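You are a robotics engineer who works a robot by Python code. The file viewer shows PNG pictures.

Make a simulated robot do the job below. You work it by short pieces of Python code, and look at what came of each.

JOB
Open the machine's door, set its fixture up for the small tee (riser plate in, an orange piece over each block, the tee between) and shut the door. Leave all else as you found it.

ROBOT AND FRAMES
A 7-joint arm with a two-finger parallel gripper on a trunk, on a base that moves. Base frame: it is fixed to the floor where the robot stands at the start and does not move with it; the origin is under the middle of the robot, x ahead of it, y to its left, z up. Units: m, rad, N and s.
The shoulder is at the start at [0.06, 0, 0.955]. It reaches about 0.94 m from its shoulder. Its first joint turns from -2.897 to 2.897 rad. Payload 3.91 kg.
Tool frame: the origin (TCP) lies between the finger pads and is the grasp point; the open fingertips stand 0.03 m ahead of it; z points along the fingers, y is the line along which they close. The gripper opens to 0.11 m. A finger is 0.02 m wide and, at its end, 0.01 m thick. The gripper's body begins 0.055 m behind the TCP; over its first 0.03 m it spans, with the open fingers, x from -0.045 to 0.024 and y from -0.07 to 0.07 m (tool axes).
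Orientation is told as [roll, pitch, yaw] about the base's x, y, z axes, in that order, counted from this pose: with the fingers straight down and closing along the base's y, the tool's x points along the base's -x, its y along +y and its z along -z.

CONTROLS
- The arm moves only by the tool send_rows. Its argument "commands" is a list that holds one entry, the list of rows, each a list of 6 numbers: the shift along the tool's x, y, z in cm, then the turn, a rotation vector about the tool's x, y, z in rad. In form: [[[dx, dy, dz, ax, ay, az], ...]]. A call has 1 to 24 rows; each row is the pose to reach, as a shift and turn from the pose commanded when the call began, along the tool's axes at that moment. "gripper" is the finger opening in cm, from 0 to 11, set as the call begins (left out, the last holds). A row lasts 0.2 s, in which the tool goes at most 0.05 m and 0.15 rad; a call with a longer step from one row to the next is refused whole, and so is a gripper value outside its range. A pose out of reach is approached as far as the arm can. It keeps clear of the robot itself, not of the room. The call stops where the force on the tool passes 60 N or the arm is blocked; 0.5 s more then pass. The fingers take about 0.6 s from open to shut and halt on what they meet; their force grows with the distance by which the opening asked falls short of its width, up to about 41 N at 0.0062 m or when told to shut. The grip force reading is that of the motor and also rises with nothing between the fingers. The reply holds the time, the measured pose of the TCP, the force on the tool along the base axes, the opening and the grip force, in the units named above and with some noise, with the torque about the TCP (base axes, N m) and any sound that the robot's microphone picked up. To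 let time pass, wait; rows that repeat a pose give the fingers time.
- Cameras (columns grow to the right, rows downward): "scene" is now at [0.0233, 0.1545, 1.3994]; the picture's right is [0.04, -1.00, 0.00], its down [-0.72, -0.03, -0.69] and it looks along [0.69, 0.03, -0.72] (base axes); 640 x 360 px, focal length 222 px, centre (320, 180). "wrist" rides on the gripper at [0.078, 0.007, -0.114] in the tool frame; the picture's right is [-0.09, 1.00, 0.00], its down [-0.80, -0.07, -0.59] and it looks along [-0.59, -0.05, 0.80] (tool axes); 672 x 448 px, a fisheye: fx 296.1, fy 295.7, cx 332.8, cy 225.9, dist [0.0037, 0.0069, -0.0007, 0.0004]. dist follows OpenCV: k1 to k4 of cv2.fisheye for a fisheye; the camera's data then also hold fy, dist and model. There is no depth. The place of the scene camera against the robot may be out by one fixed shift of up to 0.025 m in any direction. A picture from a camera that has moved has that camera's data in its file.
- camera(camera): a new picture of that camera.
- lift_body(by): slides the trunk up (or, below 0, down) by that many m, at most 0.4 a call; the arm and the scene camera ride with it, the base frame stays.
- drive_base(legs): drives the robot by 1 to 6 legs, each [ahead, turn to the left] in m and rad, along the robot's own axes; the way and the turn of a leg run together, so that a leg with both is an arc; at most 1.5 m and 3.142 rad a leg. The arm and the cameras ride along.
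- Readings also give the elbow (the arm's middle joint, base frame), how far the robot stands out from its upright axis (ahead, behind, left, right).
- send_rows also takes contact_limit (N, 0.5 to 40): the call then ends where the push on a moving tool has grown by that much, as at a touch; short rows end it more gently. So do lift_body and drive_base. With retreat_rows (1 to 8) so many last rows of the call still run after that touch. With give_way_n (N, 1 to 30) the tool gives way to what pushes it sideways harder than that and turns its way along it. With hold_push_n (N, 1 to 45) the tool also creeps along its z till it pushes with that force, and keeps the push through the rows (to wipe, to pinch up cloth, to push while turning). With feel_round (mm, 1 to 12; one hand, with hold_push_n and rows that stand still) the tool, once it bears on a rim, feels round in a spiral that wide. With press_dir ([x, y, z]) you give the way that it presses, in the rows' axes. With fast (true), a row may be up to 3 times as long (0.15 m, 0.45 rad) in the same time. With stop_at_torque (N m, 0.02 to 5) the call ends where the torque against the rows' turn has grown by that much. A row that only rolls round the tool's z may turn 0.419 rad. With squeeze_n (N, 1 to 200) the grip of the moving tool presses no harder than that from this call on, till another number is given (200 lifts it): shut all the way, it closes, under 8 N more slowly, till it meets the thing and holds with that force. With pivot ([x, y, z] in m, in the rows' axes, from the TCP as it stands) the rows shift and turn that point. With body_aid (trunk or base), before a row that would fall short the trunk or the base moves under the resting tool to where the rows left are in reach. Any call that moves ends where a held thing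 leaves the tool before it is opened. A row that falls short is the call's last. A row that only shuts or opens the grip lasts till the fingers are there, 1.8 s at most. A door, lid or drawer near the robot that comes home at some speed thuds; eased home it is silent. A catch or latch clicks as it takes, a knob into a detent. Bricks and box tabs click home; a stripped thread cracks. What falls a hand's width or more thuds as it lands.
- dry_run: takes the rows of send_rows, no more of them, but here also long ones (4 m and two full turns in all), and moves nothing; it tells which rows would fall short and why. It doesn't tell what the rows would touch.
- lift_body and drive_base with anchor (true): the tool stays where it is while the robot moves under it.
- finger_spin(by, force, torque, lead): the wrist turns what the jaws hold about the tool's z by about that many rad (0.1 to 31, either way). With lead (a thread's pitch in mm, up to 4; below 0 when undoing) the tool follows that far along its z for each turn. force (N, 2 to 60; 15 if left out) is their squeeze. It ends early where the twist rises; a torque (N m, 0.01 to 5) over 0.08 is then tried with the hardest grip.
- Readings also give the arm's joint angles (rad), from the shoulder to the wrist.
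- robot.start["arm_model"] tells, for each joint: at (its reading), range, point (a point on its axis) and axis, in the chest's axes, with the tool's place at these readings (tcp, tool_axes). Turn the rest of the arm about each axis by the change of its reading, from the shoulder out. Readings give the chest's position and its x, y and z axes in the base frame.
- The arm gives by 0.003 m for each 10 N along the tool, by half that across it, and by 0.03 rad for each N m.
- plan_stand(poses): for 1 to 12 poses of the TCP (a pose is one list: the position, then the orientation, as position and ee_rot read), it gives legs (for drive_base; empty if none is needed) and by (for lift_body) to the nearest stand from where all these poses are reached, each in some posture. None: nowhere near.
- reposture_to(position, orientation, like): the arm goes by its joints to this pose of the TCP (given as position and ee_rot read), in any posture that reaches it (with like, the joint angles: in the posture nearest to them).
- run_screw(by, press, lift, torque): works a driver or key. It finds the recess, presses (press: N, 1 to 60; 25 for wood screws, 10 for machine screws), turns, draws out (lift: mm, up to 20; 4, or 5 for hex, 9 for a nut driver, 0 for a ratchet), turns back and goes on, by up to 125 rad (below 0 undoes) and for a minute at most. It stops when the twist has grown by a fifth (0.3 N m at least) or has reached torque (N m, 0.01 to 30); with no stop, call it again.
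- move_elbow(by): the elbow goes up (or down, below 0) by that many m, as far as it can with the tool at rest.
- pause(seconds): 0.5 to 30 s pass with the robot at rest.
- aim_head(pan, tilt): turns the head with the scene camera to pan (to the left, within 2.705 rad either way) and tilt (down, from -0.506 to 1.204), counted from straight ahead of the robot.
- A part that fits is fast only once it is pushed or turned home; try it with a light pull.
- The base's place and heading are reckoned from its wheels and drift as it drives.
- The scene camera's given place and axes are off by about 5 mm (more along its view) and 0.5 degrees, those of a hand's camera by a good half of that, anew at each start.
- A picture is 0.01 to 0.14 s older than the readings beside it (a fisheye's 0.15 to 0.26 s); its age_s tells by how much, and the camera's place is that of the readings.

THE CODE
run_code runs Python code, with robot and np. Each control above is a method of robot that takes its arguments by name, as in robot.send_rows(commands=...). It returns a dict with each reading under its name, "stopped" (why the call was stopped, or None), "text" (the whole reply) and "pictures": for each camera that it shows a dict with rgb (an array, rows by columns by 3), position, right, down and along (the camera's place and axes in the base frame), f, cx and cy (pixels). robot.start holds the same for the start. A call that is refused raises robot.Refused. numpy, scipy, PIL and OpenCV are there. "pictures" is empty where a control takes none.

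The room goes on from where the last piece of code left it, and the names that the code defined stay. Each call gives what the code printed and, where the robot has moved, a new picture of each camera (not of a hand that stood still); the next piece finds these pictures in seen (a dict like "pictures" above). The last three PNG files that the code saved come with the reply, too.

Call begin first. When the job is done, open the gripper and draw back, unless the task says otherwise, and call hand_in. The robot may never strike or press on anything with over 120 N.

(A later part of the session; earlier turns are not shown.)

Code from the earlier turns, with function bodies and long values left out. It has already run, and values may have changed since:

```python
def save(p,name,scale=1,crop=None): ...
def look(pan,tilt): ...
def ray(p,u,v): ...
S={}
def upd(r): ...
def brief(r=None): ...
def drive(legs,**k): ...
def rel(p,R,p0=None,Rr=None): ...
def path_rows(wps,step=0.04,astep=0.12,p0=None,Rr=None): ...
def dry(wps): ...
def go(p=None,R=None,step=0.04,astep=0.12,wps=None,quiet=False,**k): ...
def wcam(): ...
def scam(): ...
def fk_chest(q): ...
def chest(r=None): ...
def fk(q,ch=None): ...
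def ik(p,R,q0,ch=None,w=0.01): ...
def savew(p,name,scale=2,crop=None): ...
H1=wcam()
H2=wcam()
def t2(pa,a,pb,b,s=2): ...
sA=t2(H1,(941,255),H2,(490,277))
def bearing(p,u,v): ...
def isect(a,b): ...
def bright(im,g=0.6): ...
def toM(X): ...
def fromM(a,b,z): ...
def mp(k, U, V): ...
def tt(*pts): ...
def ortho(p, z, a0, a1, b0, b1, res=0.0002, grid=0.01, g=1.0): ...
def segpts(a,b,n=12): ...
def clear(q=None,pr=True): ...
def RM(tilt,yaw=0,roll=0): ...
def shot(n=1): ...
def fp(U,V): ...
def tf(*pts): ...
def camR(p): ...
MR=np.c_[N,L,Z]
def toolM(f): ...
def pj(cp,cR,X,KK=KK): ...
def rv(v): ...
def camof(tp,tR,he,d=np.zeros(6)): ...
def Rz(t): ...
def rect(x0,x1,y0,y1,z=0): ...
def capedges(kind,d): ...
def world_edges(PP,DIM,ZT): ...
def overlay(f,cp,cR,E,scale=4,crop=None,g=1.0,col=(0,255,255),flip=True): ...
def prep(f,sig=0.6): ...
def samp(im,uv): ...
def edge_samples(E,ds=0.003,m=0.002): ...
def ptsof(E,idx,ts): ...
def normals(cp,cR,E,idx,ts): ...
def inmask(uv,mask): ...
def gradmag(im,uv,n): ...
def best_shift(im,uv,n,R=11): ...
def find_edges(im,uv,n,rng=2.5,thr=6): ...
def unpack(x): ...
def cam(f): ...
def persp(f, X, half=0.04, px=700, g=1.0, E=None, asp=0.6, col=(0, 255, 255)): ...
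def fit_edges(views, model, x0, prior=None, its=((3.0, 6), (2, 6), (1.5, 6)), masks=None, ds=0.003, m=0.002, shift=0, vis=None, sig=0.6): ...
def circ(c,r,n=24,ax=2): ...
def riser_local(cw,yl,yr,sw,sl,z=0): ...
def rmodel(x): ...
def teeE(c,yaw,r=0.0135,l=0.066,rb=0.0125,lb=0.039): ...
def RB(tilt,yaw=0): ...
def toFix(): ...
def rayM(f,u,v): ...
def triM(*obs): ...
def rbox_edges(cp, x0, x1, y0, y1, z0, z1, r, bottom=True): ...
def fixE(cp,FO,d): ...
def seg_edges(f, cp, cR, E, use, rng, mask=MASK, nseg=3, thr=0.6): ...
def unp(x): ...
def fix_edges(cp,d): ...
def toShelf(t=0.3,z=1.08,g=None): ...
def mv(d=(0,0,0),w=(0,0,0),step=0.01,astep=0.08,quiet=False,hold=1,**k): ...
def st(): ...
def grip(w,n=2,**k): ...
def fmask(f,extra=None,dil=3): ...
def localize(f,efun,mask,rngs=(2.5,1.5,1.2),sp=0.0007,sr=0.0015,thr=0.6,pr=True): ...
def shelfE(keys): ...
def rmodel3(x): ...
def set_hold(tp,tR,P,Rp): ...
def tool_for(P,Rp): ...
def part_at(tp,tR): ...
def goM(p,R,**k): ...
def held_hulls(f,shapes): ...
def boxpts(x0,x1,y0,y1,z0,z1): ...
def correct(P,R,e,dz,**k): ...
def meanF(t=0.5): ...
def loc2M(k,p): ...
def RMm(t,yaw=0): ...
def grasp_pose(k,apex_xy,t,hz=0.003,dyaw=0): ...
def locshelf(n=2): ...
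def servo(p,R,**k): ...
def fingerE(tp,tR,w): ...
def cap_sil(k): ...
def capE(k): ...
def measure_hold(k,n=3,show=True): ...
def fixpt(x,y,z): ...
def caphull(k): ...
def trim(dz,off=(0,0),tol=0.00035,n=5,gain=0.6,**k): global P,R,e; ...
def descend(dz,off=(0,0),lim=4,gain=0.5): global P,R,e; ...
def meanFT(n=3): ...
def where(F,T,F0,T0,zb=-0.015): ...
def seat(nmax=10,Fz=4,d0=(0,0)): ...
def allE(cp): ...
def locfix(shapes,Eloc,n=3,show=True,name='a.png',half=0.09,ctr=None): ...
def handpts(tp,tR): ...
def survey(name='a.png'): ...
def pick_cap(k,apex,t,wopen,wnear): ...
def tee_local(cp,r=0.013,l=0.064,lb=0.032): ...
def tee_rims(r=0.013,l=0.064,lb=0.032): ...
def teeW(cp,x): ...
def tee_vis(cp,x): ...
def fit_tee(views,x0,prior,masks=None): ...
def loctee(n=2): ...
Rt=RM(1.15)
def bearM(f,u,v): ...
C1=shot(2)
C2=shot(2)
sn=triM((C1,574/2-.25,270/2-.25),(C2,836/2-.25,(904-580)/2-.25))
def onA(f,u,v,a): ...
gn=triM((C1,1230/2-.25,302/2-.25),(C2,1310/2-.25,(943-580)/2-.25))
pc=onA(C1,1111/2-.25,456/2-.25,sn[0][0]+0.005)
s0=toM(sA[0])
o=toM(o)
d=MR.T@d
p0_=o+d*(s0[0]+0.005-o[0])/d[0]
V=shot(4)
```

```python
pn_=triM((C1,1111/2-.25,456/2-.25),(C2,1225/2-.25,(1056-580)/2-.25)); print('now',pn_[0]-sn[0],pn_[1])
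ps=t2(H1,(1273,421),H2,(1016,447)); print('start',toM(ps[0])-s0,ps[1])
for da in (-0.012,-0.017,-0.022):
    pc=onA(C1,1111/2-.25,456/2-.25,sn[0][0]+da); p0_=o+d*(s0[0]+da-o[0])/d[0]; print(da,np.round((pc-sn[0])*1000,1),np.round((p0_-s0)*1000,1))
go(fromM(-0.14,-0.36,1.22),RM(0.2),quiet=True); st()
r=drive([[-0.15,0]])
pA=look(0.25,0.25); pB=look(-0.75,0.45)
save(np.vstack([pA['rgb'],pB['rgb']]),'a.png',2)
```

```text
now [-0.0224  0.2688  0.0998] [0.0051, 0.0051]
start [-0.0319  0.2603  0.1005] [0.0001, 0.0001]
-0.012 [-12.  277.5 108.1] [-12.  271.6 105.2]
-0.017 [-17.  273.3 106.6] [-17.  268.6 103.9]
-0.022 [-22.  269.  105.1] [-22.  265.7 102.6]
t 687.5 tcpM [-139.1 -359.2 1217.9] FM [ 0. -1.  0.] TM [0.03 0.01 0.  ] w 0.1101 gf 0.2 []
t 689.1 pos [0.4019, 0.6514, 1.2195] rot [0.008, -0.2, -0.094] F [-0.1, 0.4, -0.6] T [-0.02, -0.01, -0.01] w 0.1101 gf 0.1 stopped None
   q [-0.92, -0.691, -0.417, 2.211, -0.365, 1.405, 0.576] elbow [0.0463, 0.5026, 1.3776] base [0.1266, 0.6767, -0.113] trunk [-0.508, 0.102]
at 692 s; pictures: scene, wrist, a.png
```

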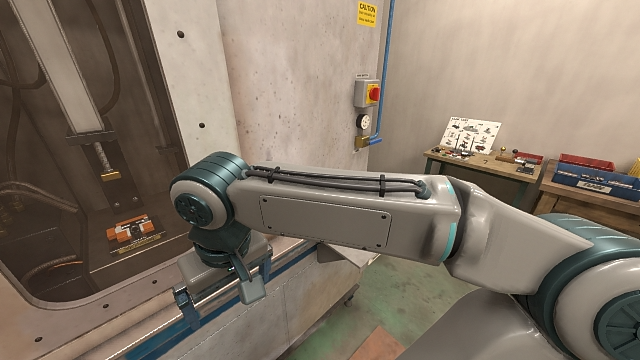

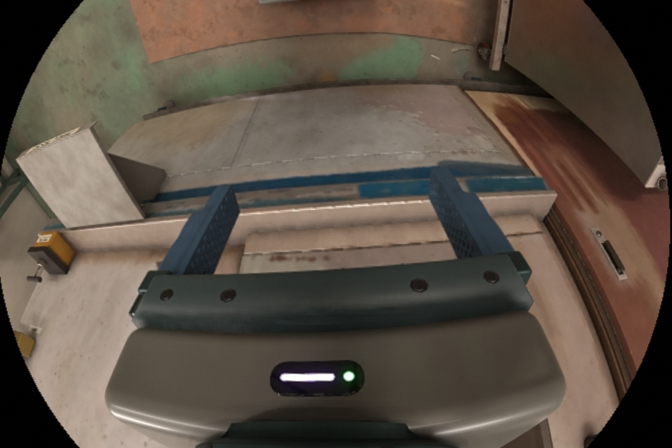

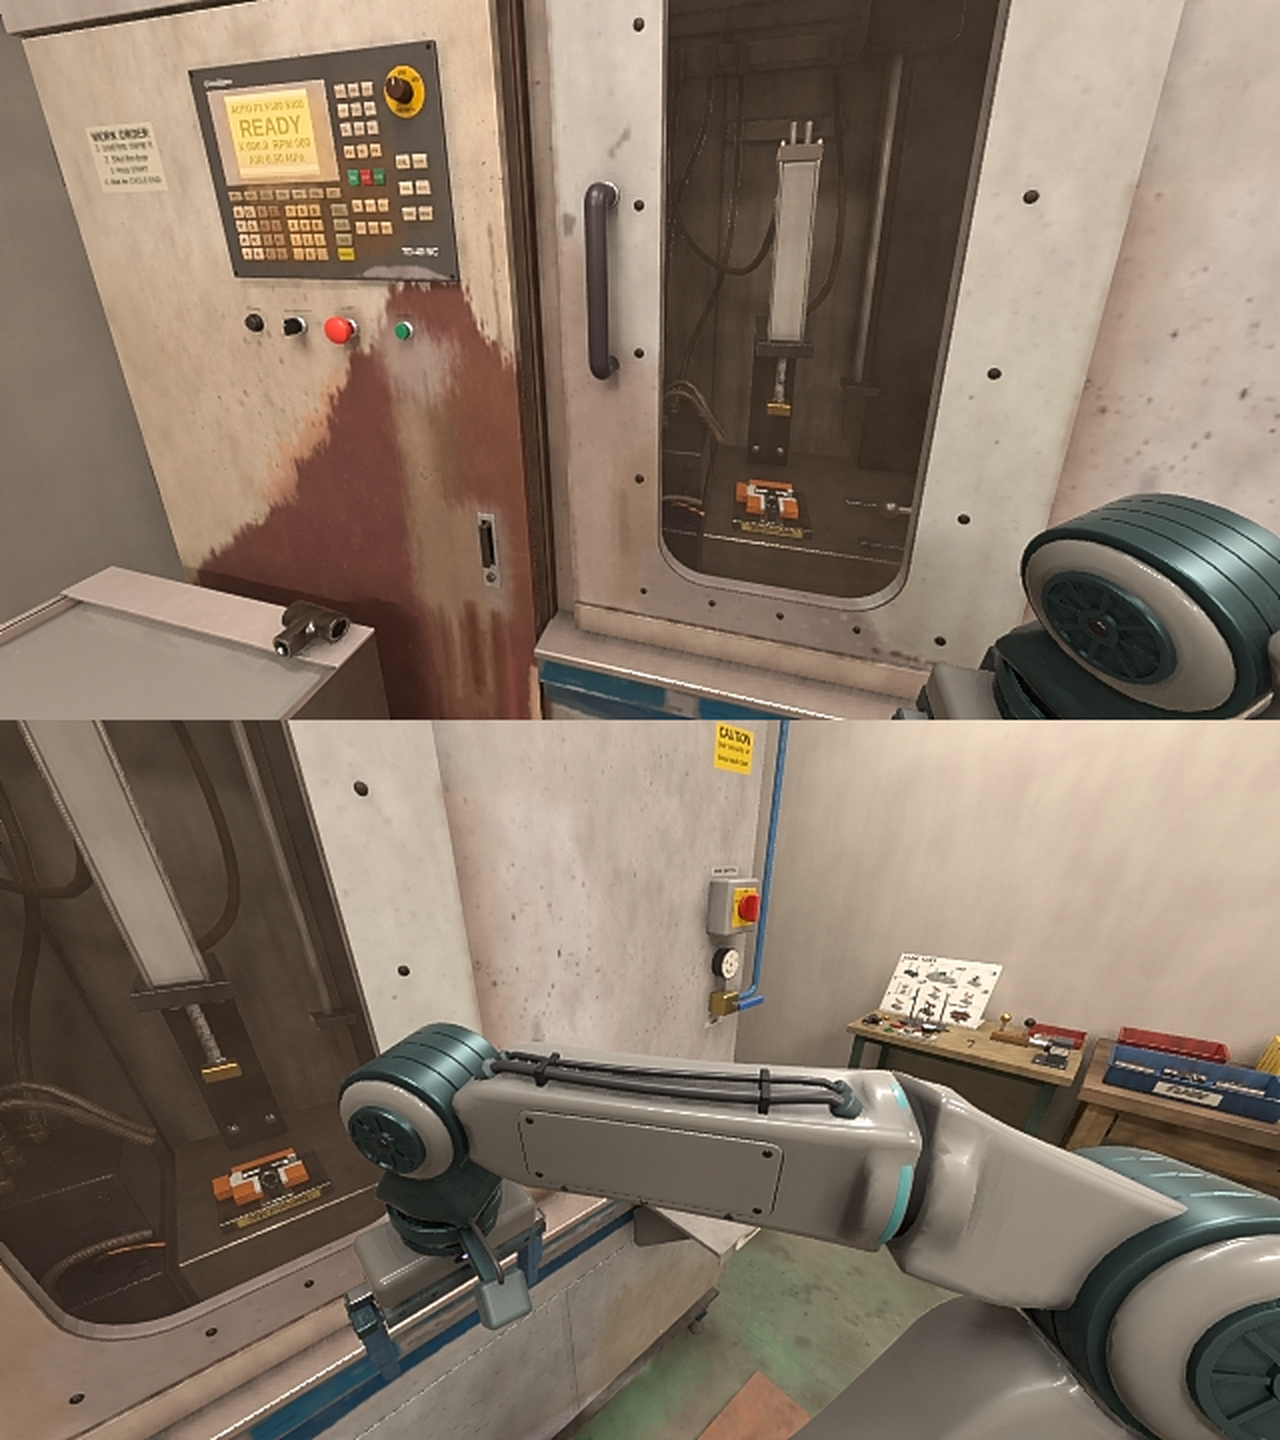

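Request:
hand_in()

```text
Handed in.
```

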